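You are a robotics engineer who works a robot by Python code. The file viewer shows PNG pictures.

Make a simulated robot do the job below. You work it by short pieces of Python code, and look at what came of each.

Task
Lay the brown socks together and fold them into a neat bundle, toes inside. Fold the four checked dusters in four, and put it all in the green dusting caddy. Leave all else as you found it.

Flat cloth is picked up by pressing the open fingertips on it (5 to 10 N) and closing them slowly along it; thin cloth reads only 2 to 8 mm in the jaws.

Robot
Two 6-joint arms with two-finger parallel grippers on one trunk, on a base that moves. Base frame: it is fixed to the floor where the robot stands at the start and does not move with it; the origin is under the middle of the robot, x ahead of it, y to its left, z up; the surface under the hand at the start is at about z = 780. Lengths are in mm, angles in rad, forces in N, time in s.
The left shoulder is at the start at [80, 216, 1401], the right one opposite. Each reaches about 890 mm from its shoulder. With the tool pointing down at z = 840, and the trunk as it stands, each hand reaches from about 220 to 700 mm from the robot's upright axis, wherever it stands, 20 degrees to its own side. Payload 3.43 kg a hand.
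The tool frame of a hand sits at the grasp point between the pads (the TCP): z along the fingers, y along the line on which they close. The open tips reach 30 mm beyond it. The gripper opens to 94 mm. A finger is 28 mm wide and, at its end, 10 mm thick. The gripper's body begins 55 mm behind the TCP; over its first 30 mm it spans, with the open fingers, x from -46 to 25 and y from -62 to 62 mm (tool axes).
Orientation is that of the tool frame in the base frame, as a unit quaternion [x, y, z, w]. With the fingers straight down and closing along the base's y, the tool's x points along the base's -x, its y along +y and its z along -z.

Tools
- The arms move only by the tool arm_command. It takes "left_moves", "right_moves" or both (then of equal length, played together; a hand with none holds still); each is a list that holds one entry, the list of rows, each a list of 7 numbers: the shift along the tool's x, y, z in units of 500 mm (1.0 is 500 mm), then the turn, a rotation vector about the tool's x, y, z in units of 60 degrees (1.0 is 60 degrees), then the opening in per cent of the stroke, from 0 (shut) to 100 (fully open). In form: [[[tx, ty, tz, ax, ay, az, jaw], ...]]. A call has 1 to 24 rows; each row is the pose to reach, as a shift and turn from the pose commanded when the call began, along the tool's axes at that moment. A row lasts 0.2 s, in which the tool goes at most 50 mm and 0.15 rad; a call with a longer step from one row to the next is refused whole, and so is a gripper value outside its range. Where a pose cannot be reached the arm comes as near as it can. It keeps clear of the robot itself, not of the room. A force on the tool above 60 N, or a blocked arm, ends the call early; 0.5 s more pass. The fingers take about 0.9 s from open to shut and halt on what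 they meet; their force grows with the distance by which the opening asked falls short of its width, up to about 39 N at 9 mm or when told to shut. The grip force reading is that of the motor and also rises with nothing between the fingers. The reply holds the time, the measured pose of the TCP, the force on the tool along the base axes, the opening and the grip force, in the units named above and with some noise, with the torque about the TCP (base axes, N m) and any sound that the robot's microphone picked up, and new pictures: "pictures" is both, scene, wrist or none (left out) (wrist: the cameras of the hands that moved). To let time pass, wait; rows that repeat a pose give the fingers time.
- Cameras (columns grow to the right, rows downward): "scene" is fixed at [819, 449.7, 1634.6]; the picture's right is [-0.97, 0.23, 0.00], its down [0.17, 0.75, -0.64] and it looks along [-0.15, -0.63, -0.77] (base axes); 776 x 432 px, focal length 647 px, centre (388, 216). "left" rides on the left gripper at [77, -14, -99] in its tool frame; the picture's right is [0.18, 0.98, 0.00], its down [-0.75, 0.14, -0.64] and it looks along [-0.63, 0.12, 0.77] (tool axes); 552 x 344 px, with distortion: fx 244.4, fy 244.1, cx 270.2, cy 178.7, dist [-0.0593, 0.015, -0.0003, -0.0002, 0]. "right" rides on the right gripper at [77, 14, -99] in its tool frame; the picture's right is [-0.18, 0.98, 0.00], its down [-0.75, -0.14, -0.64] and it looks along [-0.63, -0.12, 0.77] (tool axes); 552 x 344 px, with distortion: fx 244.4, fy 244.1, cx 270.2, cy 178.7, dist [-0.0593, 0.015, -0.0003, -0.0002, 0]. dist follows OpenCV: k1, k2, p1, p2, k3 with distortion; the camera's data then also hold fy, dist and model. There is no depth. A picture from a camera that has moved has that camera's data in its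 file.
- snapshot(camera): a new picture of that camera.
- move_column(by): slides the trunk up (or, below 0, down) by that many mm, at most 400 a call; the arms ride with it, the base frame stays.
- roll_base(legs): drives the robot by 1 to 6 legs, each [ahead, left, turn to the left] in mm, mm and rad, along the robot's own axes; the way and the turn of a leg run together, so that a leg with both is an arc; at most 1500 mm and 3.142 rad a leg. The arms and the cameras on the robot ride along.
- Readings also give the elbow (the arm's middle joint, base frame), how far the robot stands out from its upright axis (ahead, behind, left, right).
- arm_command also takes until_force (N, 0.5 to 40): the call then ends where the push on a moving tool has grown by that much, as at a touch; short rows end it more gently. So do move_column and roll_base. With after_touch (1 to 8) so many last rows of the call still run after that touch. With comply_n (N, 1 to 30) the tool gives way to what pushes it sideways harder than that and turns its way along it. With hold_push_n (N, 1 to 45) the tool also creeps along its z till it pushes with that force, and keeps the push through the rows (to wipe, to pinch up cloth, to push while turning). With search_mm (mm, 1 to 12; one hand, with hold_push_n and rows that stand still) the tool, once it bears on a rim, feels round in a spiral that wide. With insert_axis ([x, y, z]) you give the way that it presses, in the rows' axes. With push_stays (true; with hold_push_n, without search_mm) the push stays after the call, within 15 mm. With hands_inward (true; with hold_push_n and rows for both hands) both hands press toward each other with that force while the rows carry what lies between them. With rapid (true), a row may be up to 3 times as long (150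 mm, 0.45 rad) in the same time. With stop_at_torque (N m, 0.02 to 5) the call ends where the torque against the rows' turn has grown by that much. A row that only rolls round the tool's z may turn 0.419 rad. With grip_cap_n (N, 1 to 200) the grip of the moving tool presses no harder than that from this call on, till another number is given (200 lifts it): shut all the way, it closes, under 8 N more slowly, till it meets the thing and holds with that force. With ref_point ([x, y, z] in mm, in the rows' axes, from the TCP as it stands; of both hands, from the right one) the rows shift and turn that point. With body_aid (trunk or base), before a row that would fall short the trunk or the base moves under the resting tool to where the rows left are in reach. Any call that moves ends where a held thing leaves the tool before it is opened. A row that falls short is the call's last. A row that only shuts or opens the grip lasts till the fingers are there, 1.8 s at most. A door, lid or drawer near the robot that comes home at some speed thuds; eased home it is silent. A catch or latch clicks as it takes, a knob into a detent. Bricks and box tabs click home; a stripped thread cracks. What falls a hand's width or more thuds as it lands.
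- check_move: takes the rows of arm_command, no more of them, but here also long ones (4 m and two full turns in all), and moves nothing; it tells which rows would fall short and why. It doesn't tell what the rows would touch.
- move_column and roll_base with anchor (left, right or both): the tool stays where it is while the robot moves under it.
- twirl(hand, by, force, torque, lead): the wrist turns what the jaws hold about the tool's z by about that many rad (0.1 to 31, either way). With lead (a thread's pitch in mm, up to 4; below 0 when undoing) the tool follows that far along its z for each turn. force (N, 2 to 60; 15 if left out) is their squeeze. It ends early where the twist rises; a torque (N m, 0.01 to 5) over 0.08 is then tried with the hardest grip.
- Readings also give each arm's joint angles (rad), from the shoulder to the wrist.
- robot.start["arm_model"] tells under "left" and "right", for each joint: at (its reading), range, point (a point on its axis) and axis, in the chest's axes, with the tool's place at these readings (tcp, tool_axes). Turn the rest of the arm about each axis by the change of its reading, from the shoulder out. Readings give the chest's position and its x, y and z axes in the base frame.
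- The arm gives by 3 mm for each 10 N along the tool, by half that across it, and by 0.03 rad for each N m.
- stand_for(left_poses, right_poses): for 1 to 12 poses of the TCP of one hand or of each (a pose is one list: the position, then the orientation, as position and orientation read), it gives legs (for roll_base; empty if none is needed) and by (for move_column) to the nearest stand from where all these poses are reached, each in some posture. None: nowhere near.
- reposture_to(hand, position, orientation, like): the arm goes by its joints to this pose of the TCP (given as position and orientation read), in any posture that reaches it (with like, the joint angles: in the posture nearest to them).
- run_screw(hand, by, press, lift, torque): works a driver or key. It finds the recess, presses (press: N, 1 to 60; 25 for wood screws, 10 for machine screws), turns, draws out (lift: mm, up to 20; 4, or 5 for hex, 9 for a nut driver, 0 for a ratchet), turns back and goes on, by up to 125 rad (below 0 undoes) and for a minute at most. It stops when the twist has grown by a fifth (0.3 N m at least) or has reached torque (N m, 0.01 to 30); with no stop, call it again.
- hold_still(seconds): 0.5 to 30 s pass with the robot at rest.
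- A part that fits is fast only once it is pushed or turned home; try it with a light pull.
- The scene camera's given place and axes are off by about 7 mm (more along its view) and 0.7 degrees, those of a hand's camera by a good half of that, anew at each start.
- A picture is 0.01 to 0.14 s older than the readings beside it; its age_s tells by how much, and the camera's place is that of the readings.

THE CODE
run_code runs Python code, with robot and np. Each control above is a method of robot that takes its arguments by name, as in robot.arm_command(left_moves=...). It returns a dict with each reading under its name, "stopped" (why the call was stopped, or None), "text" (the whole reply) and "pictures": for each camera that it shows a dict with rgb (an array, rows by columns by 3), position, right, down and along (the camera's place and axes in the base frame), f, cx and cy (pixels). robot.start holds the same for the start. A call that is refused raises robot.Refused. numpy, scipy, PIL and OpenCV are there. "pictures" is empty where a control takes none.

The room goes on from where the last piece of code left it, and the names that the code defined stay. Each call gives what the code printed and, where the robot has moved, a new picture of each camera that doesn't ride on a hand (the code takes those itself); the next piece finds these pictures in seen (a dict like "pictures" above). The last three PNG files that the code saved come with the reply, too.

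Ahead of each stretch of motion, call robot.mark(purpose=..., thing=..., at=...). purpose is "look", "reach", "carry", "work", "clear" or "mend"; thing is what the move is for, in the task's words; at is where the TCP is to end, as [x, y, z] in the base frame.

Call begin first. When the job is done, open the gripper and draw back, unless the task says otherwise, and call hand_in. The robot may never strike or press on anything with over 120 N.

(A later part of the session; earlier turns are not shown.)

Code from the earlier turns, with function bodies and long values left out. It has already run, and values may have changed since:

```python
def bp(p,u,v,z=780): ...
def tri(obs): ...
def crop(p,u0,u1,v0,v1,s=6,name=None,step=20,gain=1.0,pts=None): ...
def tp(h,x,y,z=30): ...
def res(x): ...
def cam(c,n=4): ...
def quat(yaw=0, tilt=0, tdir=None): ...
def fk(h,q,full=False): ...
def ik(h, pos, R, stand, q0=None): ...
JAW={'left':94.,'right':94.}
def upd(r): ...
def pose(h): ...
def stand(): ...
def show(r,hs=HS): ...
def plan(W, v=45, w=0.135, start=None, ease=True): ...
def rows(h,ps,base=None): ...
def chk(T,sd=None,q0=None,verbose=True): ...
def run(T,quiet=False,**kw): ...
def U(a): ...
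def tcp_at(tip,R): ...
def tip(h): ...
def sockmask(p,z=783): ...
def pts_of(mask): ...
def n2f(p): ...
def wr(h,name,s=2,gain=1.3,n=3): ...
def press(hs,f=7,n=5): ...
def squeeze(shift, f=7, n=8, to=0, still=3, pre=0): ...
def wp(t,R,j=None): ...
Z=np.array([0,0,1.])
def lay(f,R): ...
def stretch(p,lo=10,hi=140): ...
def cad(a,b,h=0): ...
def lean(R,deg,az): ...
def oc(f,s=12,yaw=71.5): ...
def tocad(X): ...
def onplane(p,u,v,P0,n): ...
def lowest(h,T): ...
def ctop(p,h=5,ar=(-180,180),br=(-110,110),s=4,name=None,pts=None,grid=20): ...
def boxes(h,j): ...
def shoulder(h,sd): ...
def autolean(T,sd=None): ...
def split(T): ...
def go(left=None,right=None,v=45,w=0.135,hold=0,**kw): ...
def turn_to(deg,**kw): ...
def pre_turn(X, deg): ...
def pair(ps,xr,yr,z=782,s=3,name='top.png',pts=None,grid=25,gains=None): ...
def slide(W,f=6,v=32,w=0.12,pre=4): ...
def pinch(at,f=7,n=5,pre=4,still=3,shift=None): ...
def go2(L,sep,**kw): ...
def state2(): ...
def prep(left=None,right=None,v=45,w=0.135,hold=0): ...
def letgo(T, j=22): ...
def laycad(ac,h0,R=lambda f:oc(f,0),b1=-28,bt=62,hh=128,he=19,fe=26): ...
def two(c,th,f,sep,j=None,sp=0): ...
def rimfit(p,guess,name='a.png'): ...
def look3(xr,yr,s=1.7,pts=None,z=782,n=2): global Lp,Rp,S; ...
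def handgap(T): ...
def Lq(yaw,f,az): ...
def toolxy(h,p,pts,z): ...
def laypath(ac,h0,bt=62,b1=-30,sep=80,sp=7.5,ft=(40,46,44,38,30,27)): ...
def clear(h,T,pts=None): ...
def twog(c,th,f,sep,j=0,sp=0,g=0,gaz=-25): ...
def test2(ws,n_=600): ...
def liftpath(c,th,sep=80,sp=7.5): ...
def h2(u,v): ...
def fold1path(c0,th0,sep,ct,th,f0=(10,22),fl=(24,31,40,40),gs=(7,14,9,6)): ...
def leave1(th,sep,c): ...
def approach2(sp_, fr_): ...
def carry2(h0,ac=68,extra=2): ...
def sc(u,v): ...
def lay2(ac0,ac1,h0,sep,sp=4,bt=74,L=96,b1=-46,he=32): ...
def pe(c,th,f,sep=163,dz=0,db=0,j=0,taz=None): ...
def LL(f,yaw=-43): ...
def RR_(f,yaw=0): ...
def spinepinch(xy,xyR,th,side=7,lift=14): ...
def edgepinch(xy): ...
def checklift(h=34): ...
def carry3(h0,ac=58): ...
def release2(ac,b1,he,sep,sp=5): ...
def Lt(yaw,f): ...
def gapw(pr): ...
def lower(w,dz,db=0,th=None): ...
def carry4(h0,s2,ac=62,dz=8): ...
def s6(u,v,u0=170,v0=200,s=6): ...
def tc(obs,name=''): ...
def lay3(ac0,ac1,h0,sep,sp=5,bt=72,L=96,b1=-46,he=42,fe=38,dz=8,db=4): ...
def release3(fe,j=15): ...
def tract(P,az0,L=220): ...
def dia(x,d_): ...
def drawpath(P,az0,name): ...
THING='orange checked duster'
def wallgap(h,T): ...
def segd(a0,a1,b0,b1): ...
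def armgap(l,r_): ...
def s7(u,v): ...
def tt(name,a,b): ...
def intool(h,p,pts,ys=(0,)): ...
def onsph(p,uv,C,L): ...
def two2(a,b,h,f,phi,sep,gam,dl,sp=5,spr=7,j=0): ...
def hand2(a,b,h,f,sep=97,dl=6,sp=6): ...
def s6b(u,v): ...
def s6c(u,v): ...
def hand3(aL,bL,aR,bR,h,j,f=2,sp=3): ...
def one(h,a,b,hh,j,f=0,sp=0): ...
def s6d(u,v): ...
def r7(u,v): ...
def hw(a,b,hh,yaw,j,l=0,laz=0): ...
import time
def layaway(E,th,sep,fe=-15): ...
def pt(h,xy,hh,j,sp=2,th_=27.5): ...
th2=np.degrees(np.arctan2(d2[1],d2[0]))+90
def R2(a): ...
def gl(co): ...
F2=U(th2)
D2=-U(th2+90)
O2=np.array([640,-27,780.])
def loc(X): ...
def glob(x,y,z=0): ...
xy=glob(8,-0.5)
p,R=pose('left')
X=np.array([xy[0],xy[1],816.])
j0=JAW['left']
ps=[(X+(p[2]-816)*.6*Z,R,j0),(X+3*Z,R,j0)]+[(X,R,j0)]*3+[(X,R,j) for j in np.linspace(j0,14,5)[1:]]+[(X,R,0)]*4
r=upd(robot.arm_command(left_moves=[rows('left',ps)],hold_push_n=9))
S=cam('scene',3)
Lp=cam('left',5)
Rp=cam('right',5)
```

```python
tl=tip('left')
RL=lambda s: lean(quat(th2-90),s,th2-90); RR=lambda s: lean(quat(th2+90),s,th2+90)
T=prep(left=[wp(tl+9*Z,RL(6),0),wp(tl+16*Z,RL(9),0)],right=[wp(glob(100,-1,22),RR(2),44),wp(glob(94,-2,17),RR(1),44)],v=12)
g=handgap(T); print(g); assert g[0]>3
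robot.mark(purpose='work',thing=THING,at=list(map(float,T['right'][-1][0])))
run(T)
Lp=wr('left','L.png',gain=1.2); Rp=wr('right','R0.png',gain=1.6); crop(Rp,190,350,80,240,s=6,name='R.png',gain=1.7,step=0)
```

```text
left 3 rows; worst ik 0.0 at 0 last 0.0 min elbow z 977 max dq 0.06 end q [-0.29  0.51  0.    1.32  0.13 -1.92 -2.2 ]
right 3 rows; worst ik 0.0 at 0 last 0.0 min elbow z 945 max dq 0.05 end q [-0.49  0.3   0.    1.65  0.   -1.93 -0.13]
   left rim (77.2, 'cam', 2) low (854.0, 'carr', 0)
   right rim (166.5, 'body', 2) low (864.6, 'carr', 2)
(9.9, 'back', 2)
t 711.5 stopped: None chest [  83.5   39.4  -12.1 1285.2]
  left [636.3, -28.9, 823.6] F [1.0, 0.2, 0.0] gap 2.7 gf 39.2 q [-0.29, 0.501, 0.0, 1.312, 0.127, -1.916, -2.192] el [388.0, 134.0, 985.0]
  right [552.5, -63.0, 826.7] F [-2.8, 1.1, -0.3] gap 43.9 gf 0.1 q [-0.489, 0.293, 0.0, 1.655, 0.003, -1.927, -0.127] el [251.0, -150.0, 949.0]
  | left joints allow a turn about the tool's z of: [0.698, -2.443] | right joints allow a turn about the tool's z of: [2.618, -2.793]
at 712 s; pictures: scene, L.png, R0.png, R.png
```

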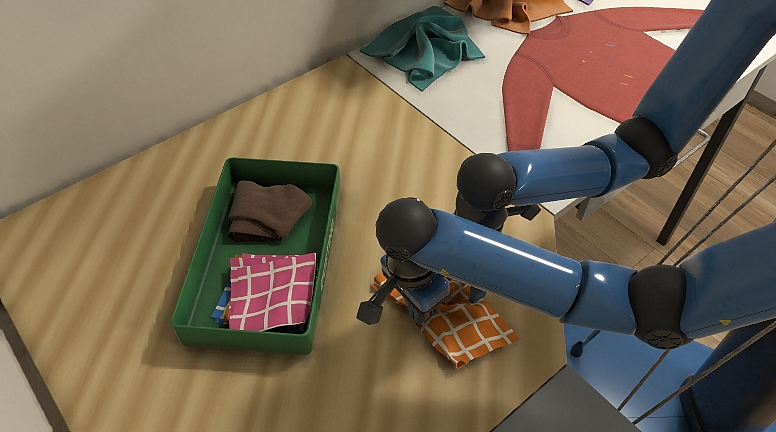

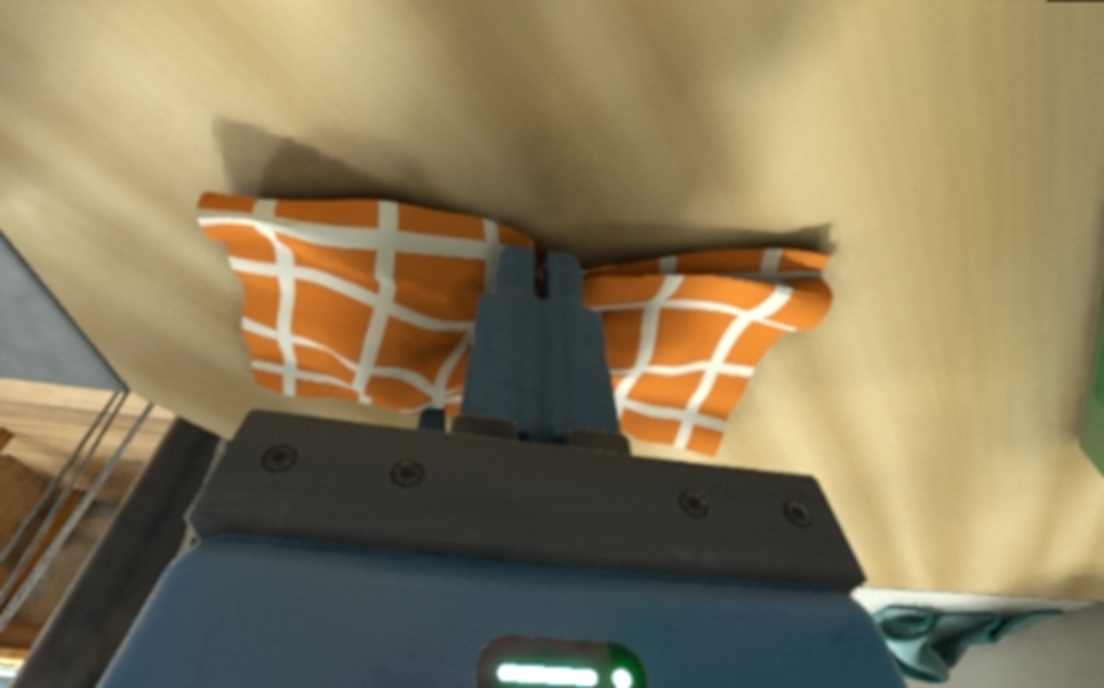

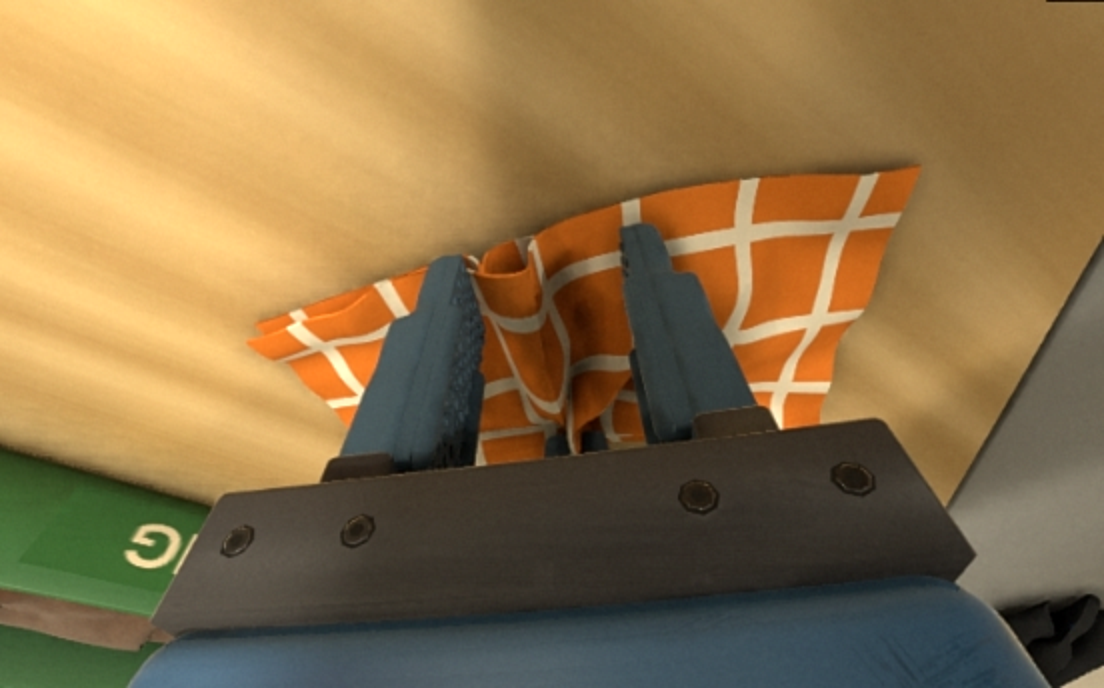

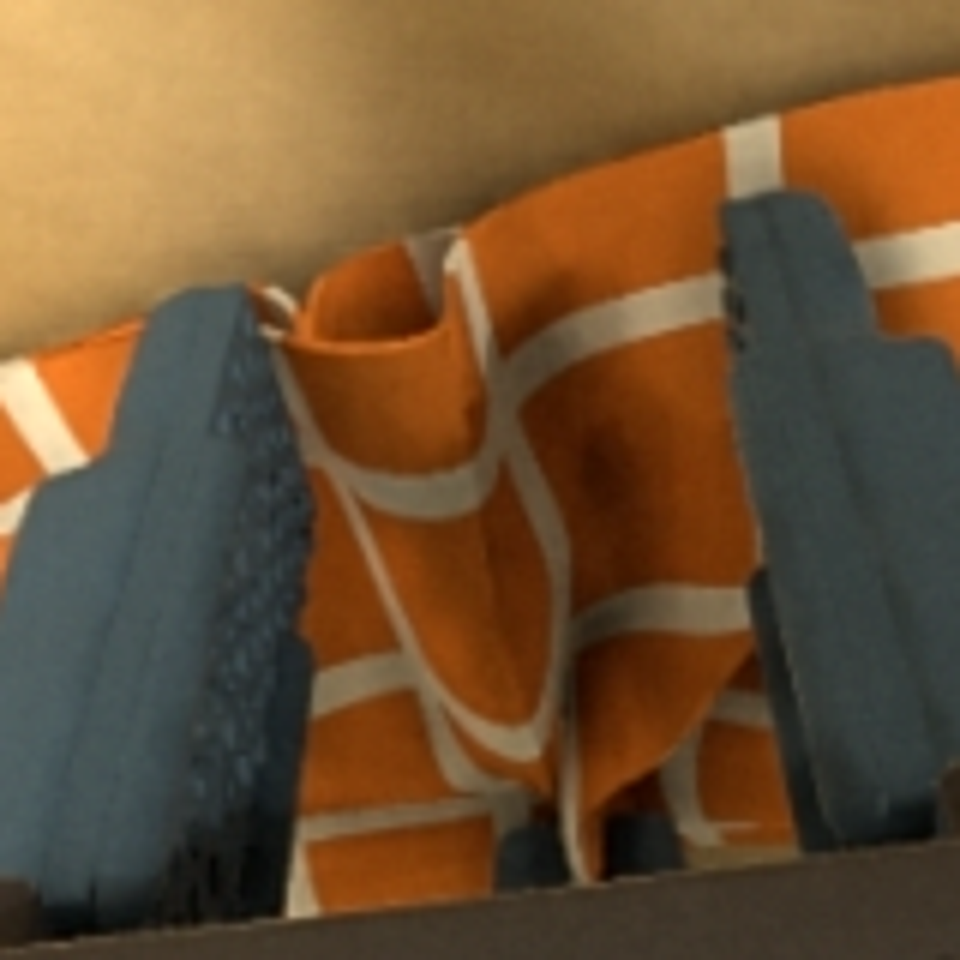

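```python
def c6(u,v): return 190+u/6-.5,80+v/6-.5
for n,(u,v) in dict(fr4=(457,240),fr4low=(430,235),x4_7=(503,405),frB3=(750,122),xB3_7=(770,290),frA3=(268,333),frA3low=(272,290),xA3_7=(312,452),crest=(365,350),crest7=(420,500),lowcrest=(298,318)).items(): print('R',n,[loc(bp(Rp,*c6(u,v),z)) for z in (784,790,796)])
for n,(u,v) in dict(frB2=(750,180),frA2=(381,283),topN=(920,166),topF=(248,342),botF=(257,324)).items(): print('R',n,[loc(bp(Rp,*h2(u,v),z)) for z in (784,790)])
print(loc(tip('left')),loc(tip('right')))
```

```text
R fr4 [array([101.9,   1.5,   4. ]), array([105. ,   0.9,  10. ]), array([108. ,   0.2,  16. ])]
R fr4low [array([103. ,   4.1,   4. ]), array([106. ,   3.3,  10. ]), array([109. ,   2.6,  16. ])]
R x4_7 [array([81. ,  0.5,  4. ]), array([85. , -0.1, 10. ]), array([89. , -0.7, 16. ])]
R frB3 [array([109., -29.,   4.]), array([111.8, -28.4,  10. ]), array([114.5, -27.7,  16. ])]
R xB3_7 [array([ 90. , -29.8,   4. ]), array([ 93.6, -29.1,  10. ]), array([ 97.2, -28.4,  16. ])]
R frA3 [array([95. , 23.6,  4. ]), array([98.3, 22. , 10. ]), array([101.7,  20.4,  16. ])]
R frA3low [array([99.9, 21.8,  4. ]), array([103.1,  20.2,  10. ]), array([106.2,  18.7,  16. ])]
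R xA3_7 [array([78.9, 23.1,  4. ]), array([82.9, 21.5, 10. ]), array([87. , 19.9, 16. ])]
R crest [array([90.9, 13.9,  4. ]), array([94.4, 12.7, 10. ]), array([98. , 11.5, 16. ])]
R crest7 [array([69.7, 12.4,  4. ]), array([74.2, 11.3, 10. ]), array([78.7, 10.2, 16. ])]
R lowcrest [array([96.1, 20. ,  4. ]), array([99.5, 18.5, 10. ]), array([102.8,  17. ,  16. ])]
R frB2 [array([108.9, -63.7,   4. ]), array([111.7, -61.5,  10. ])]
R frA2 [array([96.1, 53.4,  4. ]), array([99.4, 50.5, 10. ])]
R topN [array([ 104.8, -112.5,    4. ]), array([ 107.7, -108.1,   10. ])]
R topF [array([ 81.9, 112. ,   4. ]), array([ 85.8, 106.5,  10. ])]
R botF [array([ 88.8, 103.9,   4. ]), array([92.4, 98.8, 10. ])]
[ 8.9  0.  14. ] [93.9 -1.8 16.7]
at 712 s; pictures: none, as the robot has not moved
```

```python
p,R=pose('right'); X=tcp_at(glob(90,-3,6),RR(1.5)); R=RR(1.5)
ps=[((p+X)/2+2*Z,R,48),(X+3*Z,R,48)]+[(X,R,48)]*4+[(X,R,j) for j in (42,36,30,24,24,24)]
print(handgap({'left':[(*pose('left'),0)]*len(ps),'right':[(q-4*Z,R_,j) for q,R_,j in ps]}))
robot.mark(purpose='work',thing=THING,at=list(map(float,X)))
r=upd(robot.arm_command(right_moves=[rows('right',ps)],hold_push_n=10)); JAW['right']=24; show(r,['right'])
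Lp=wr('left','L.png',gain=1.2); Rp=wr('right','R0.png',gain=1.6); crop(Rp,190,350,80,240,s=6,name='R.png',gain=1.7,step=0)
```

```text
(5.8, 'back', 1)
t 715.1 stopped: None chest [  82.5   39.7  -12.1 1285.2]
  right [556.9, -59.7, 812.5] F [-2.0, 1.6, 10.5] gap 23.8 gf 0.4 q [-0.49, 0.298, 0.0, 1.602, 0.009, -1.874, -0.124] el [253.0, -149.0, 950.0]
  | right joints allow a turn about the tool's z of: [3.142, -2.793]
at 716 s; pictures: scene, L.png, R0.png, R.png
```

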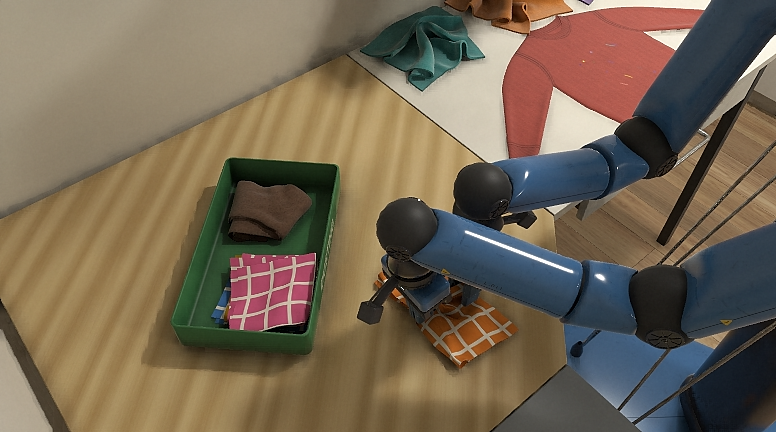

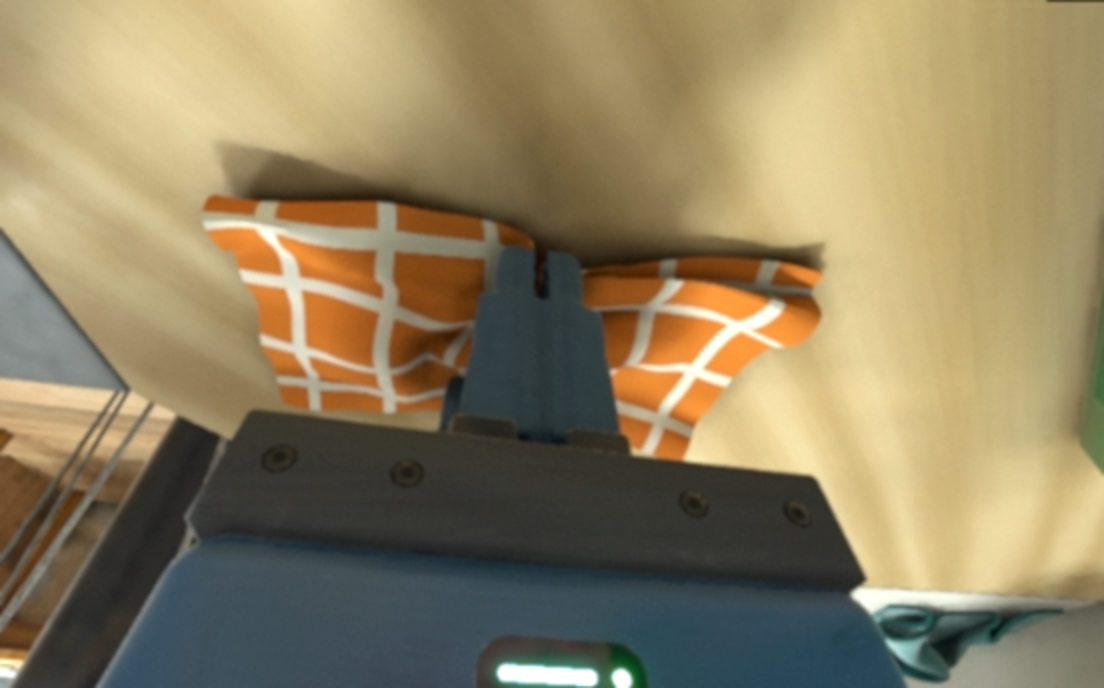

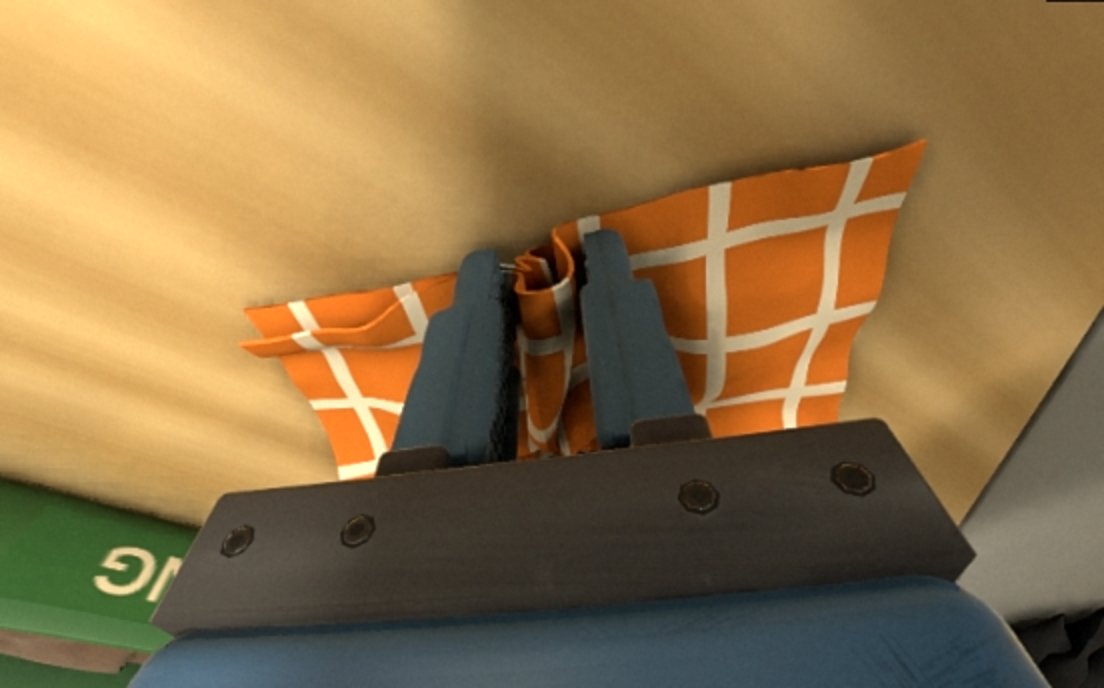

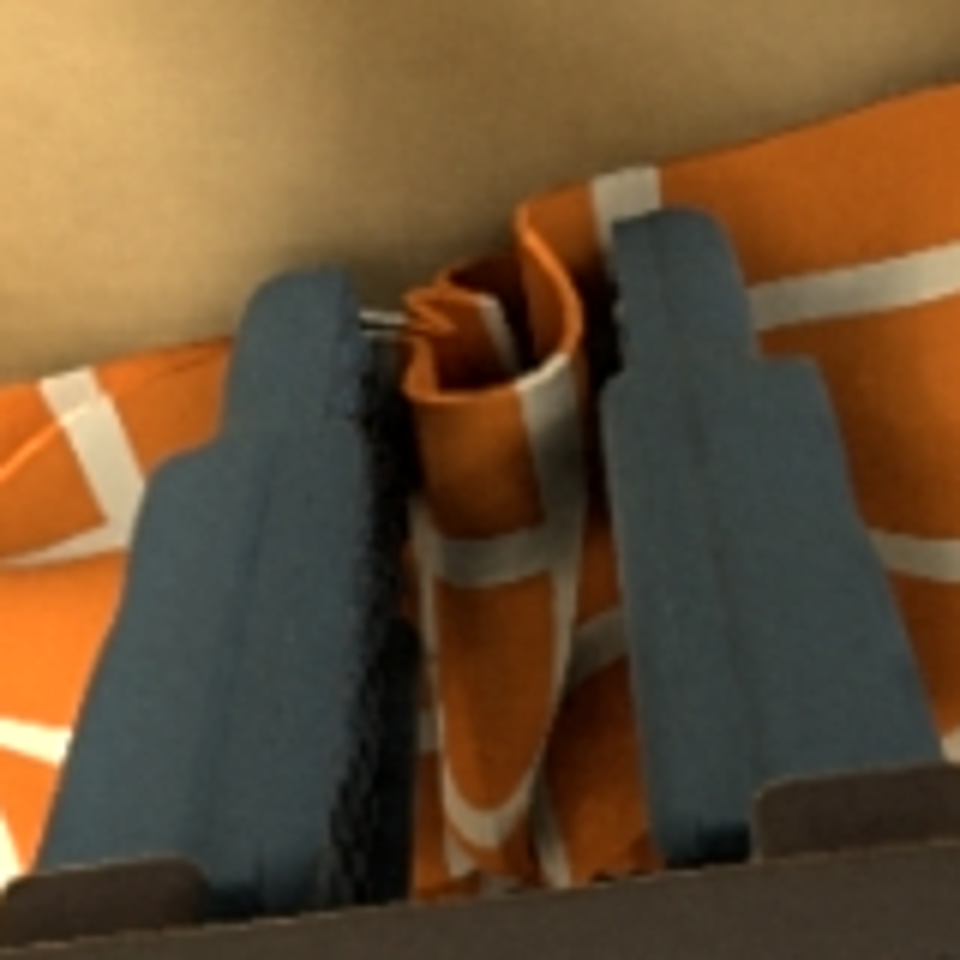

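```python
r=upd(robot.arm_command(right_moves=[[[0,0,0,0,0,0,j/94*100] for j in (24,18,13,0,0,0,0)]],hold_push_n=10)); JAW['right']=0; show(r,['right'])
Rp=cam('right',3); crop(Rp,100,480,50,250,s=3,name='R0.png',gain=1.7,step=0)
c,th_,sep=state2(); print(c,th_,sep)
w1=lower(twog([c[0],c[1],780+38],th_,0,sep+3,0,6,0),11); w2=lower(twog([c[0]+4,c[1],780+84],th_+6,6,sep+4,0,6,4),12)
T=prep(left=[w1[0],w2[0]],right=[w1[1],w2[1]],v=[14,20]); g=handgap(T); print(g); assert g[0]>3
robot.mark(purpose='work',thing=THING,at=list(map(float,w2[0][0])))
run(T)
Lp=wr('left','L.png',gain=1.2); Rp=wr('right','R.png',gain=1.6)
```

```text
t 721.1 stopped: None chest [  83.    39.5  -12.1 1285.2]
  right [557.2, -60.2, 812.6] F [0.1, 1.3, 9.1] gap 8.5 gf 36.0 q [-0.492, 0.295, 0.0, 1.607, 0.003, -1.873, -0.122] el [252.0, -149.0, 949.0]
  | right joints allow a turn about the tool's z of: [3.142, -2.793]
[594.81 -45.15 788.34] -68.21762620790135 80.01433239820497
left 6 rows; worst ik 0.0 at 3 last 0.0 min elbow z 971 max dq 0.09 end q [-0.27  0.43  0.    1.66  0.16 -1.99 -2.12]
right 6 rows; worst ik 0.0 at 3 last 0.0 min elbow z 945 max dq 0.06 end q [-0.55  0.27  0.    1.85 -0.15 -1.95 -0.22]
   left rim (80.3, 'cam', 0) low (864.6, 'carr', 0)
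   right rim (164.8, 'body', 0) low (856.0, 'carr', 0)
(7.0, 'back', 0)
t 722.9 stopped: None chest [  83.9   39.2  -12.1 1285.2]
  left [635.8, -20.7, 893.4] F [-1.0, -3.0, 0.4] gap 2.7 gf 39.2 q [-0.264, 0.429, 0.0, 1.658, 0.164, -1.99, -2.119] el [371.0, 149.0, 971.0]
  right [555.3, -62.7, 877.4] F [0.8, 1.0, 1.2] gap 8.2 gf 35.2 q [-0.55, 0.265, 0.0, 1.85, -0.145, -1.946, -0.218] el [240.0, -145.0, 945.0]
  | left joints allow a turn about the tool's z of: [0.873, -2.443] | right joints allow a turn about the tool's z of: [3.142, -2.793]
at 723 s; pictures: scene, R0.png, L.png, R.png
```

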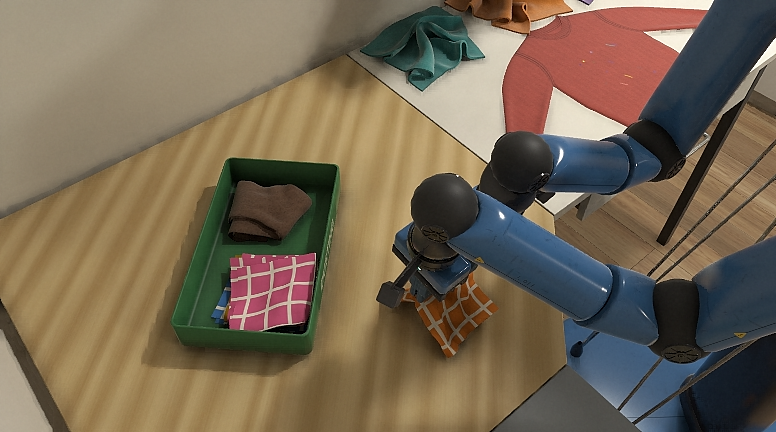

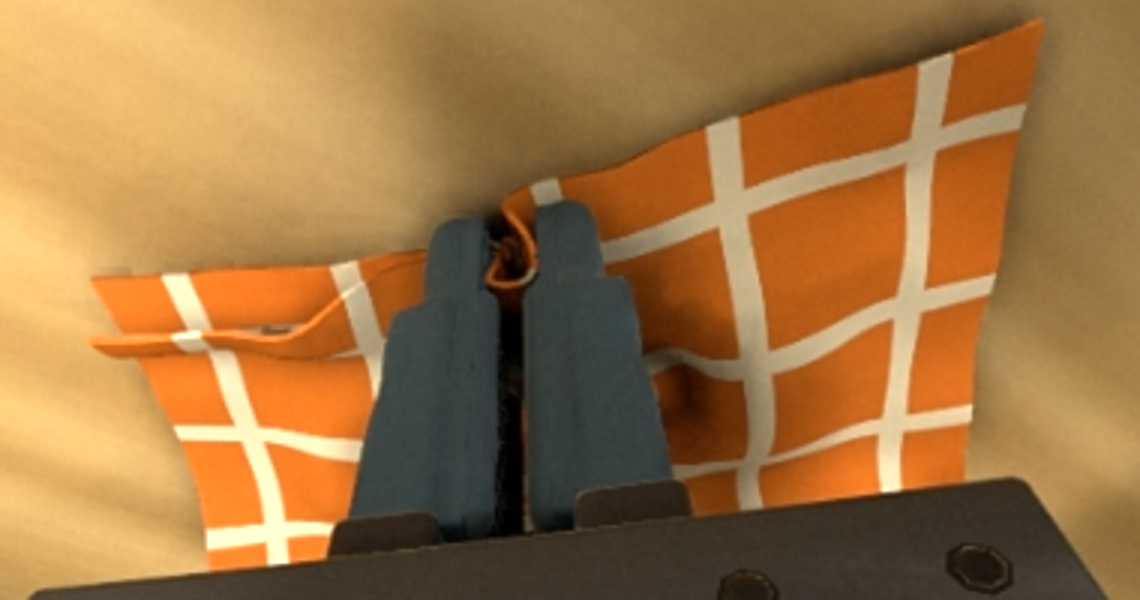

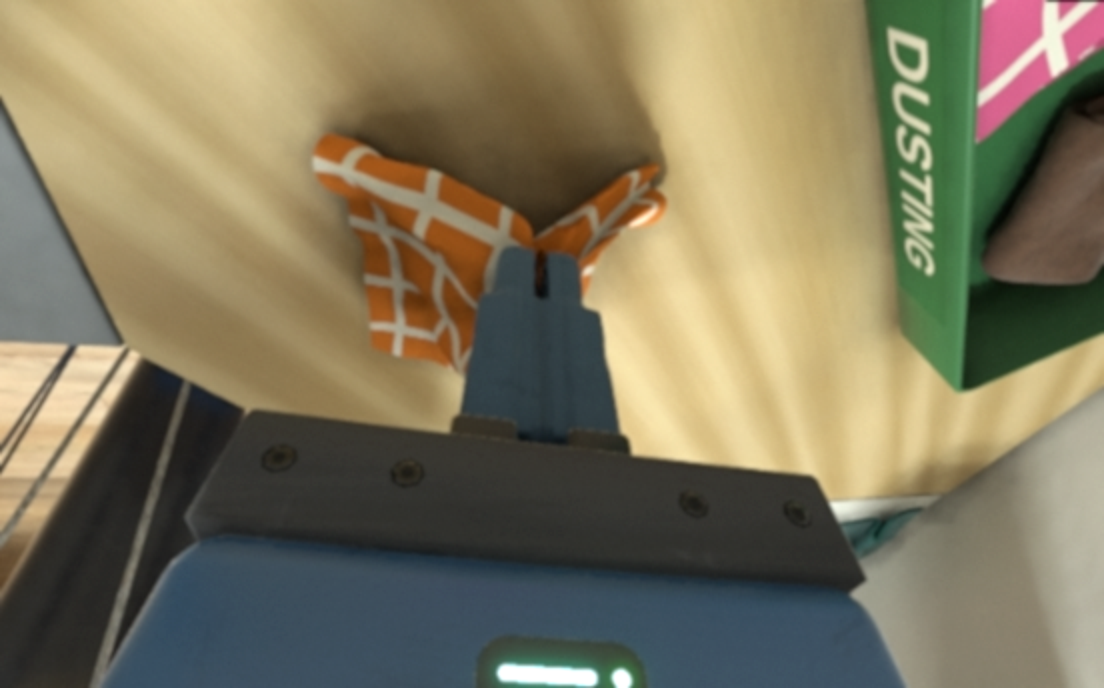

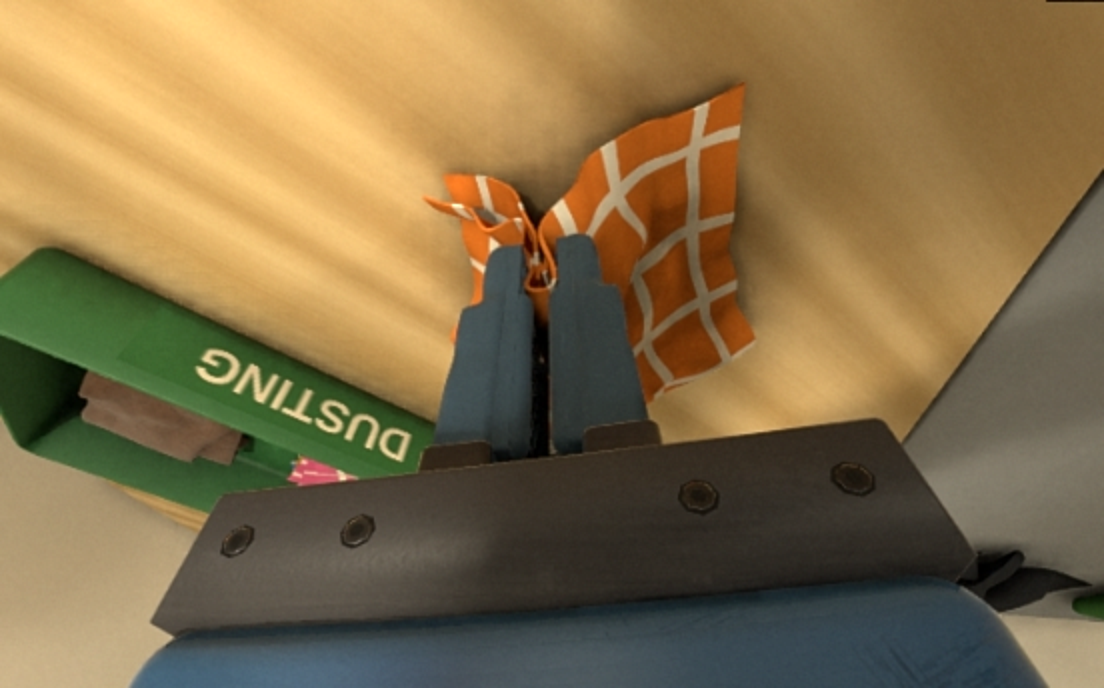

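```python
S=cam('scene',3)
for uv in [(243,255),(316,253),(307,322),(229,330),(231,258)]: print(tocad(bp(S,*uv,782+32)).round(0))
c,th_,sep=state2(); print(c,th_,sep,np.linalg.norm(tip('left')-tip('right')))
h0=28; ac=68; s2=84.5; dz=12
c2=np.array([c[0],c[1],780.]); mid=(c2+cad(ac,-40,0))/2; mid[2]=985
ws=[twog(c2+135*Z+[10,0,0],th_+8,12,s2,0,6,6),twog(mid,-32,29,s2,0,6,4),two(cad(ac,35,h0+160),-18.5,42,s2,0,6),two(cad(ac,58,h0+128),-18.5,48,s2,0,6)]
ws=[lower(w,dz) for w in ws]
T=prep(left=[w[0] for w in ws],right=[w[1] for w in ws],v=[24,30,30,22],w=0.1)
g=handgap(T); print(g); assert g[0]>3
robot.mark(purpose='carry',thing=THING,at=list(map(float,ws[-1][0][0])))
run(T); time.sleep(1.5)
Lp=wr('left','L.png',gain=1.3); Rp=wr('right','R.png',gain=1.7)
S=cam('scene',3); crop(S,160,360,170,370,s=5,name='S.png',gain=1.3,step=0)
```

```text
[17. 33. 32.]
[  2. -80.  32.]
[126. -87.  32.]
[150.  22.  32.]
[25. 50. 32.]
[598.7  -45.4  855.97] -62.497197114249815 85.87081758275951 85.87081758275951
left extra tilt [2. 2. 2. 0. 0. 0. 0. 0. 0. 0. 0. 0. 0. 0. 0. 0. 0.]
right extra tilt [0. 2. 2. 2. 0. 0. 0. 0. 0. 0. 0. 0. 0. 0. 0. 0. 0.]
left 17 rows; worst ik 0.0 at 14 last 0.0 min elbow z 964 max dq 0.16 end q [-0.22  0.9   0.    0.81  0.04 -0.86 -1.52]
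right 17 rows; worst ik 0.0 at 13 last 0.0 min elbow z 947 max dq 0.15 end q [-0.27  0.86  0.    0.85 -0.23 -0.89 -1.17]
   left rim (90.0, 'fing', 16) low (936.6, 'carr', 0)
   right rim (83.4, 'fing', 16) low (920.4, 'carr', 0)
(10.5, 'back', 4)
t 726.9 stopped: None chest [  83.8   39.3  -12.1 1285.2]
  left [913.3, -93.8, 959.1] F [-1.7, -4.5, -0.4] gap 2.4 gf 38.9 q [-0.216, 0.892, 0.0, 0.822, 0.031, -0.869, -1.524] el [485.0, 107.0, 1087.0]
  right [885.0, -180.4, 944.9] F [1.0, -0.1, -0.4] gap 8.2 gf 34.4 q [-0.269, 0.86, 0.0, 0.84, -0.232, -0.887, -1.166] el [415.0, -171.0, 1077.0]
  | left joints allow a turn about the tool's z of: [1.396, -2.443] | right joints allow a turn about the tool's z of: [4.189, -1.745]
at 730 s; pictures: scene, L.png, R.png, S.png
```

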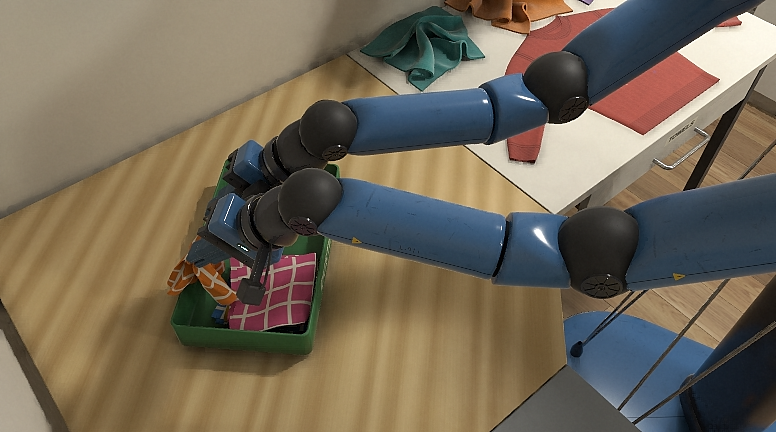

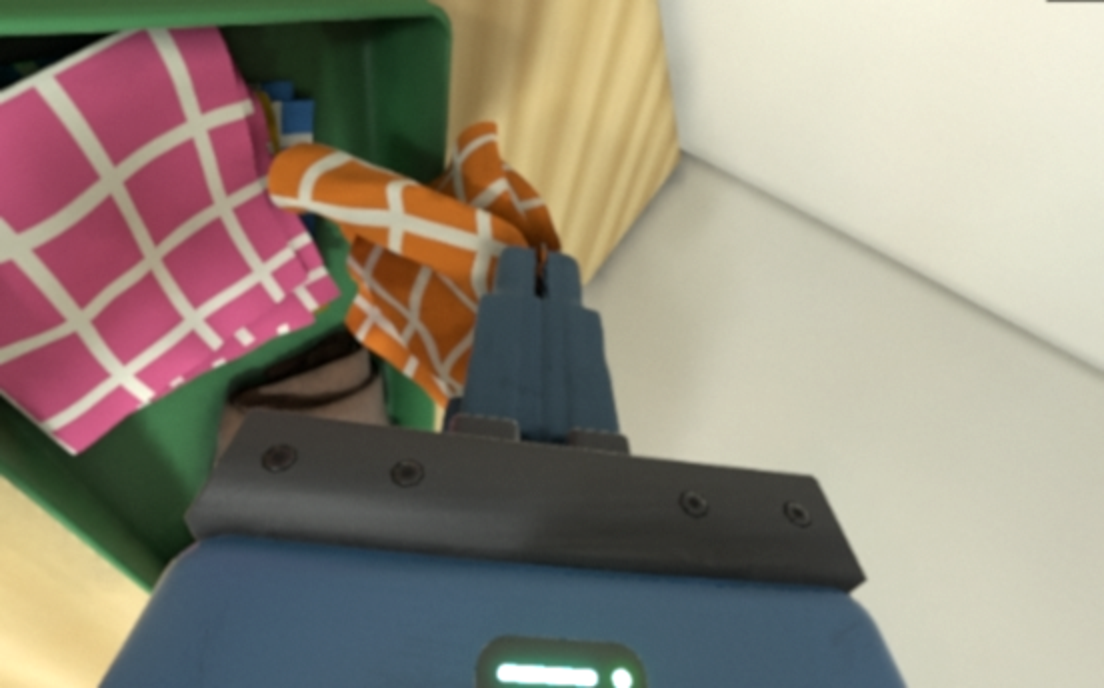

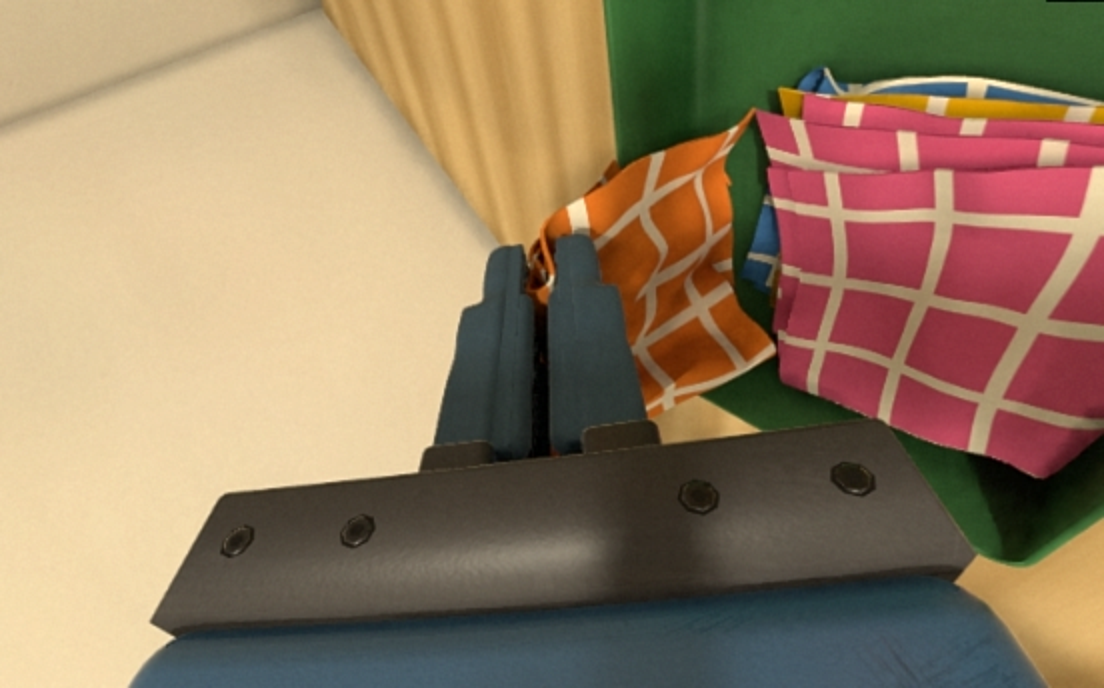

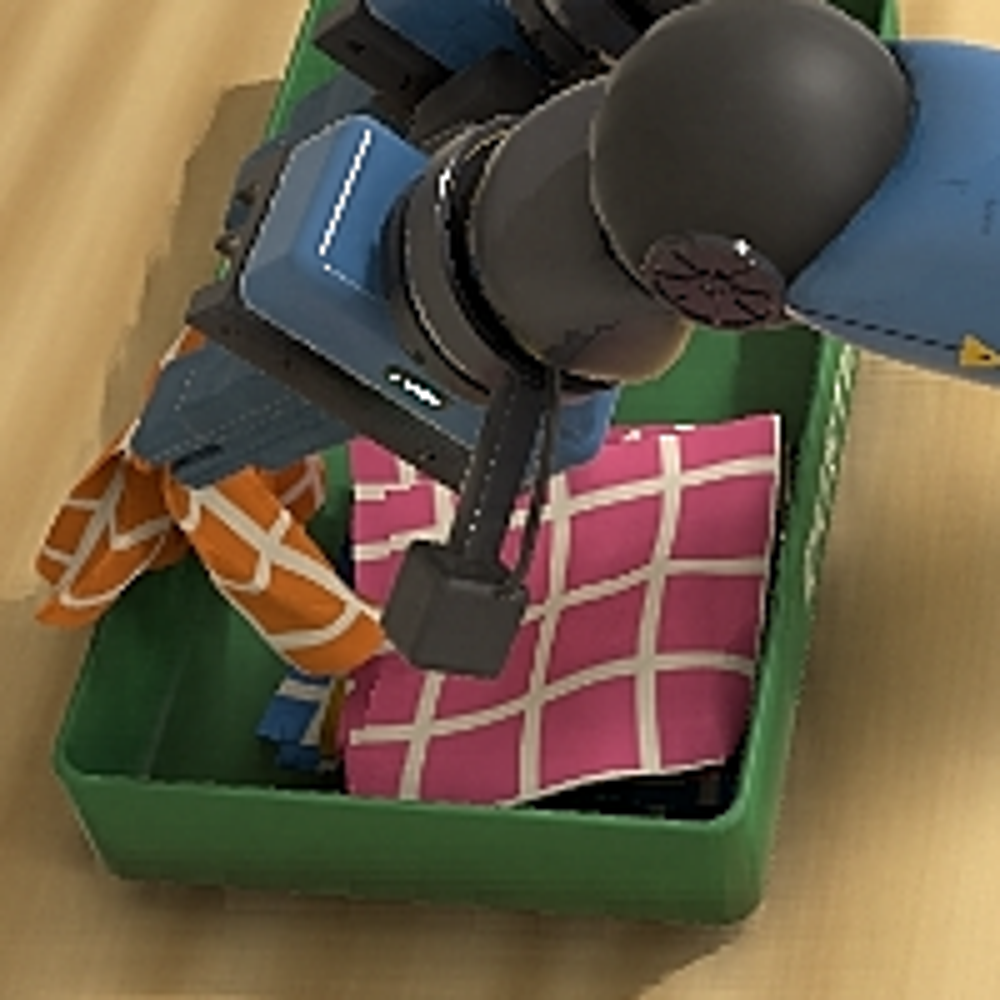

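```python
Lp=cam('left',5); Rp=cam('right',5); S=cam('scene',5)
s5=lambda u,v: s6(u,v,160,170,5)
def t3(n,obs): X,e=tri(obs); print(n,tocad(X).round(0),np.round(e,1))
t3('near spine end (line4)',[(Lp,*h2(275,203)),(Rp,*h2(775,349)),(S,*s5(388,645))])
t3('near x1',[(Lp,*h2(303,203)),(S,*s5(365,618))])
t3('near x2',[(Lp,*h2(395,218)),(S,*s5(270,542))])
t3('near tube other',[(Lp,*h2(292,146)),(S,*s5(310,675))])
t3('near free corner',[(Lp,*h2(347,320)),(Rp,*h2(756,109))])
t3('far spine end',[(Lp,*h2(496,123)),(S,*s5(36,617))])
print(tocad(tip('left')),tocad(tip('right')))
crop(Lp,120,300,50,215,s=6,name='L.png',gain=1.5,step=0); crop(Rp,245,405,40,220,s=6,name='R.png',gain=1.9,step=0)
crop(S,160,245,235,315,s=12,name='S.png',gain=1.4,step=0)
```

```text
near spine end (line4) [106.  21.  56.] [4.7 2.8 6.6]
near x1 [148.  -0. 133.] [2.3 2.3]
near x2 [119.  37. 114.] [1.1 1.1]
near tube other [111.  43.  35.] [0.4 0.4]
near free corner [13. 54. 41.] [0.1 0.1]
far spine end [130. 106.  86.] [0.7 0.7]
[110.97  57.88 157.19] [ 26.08  58.48 142.94]
at 730 s; pictures: L.png, R.png, S.png
```

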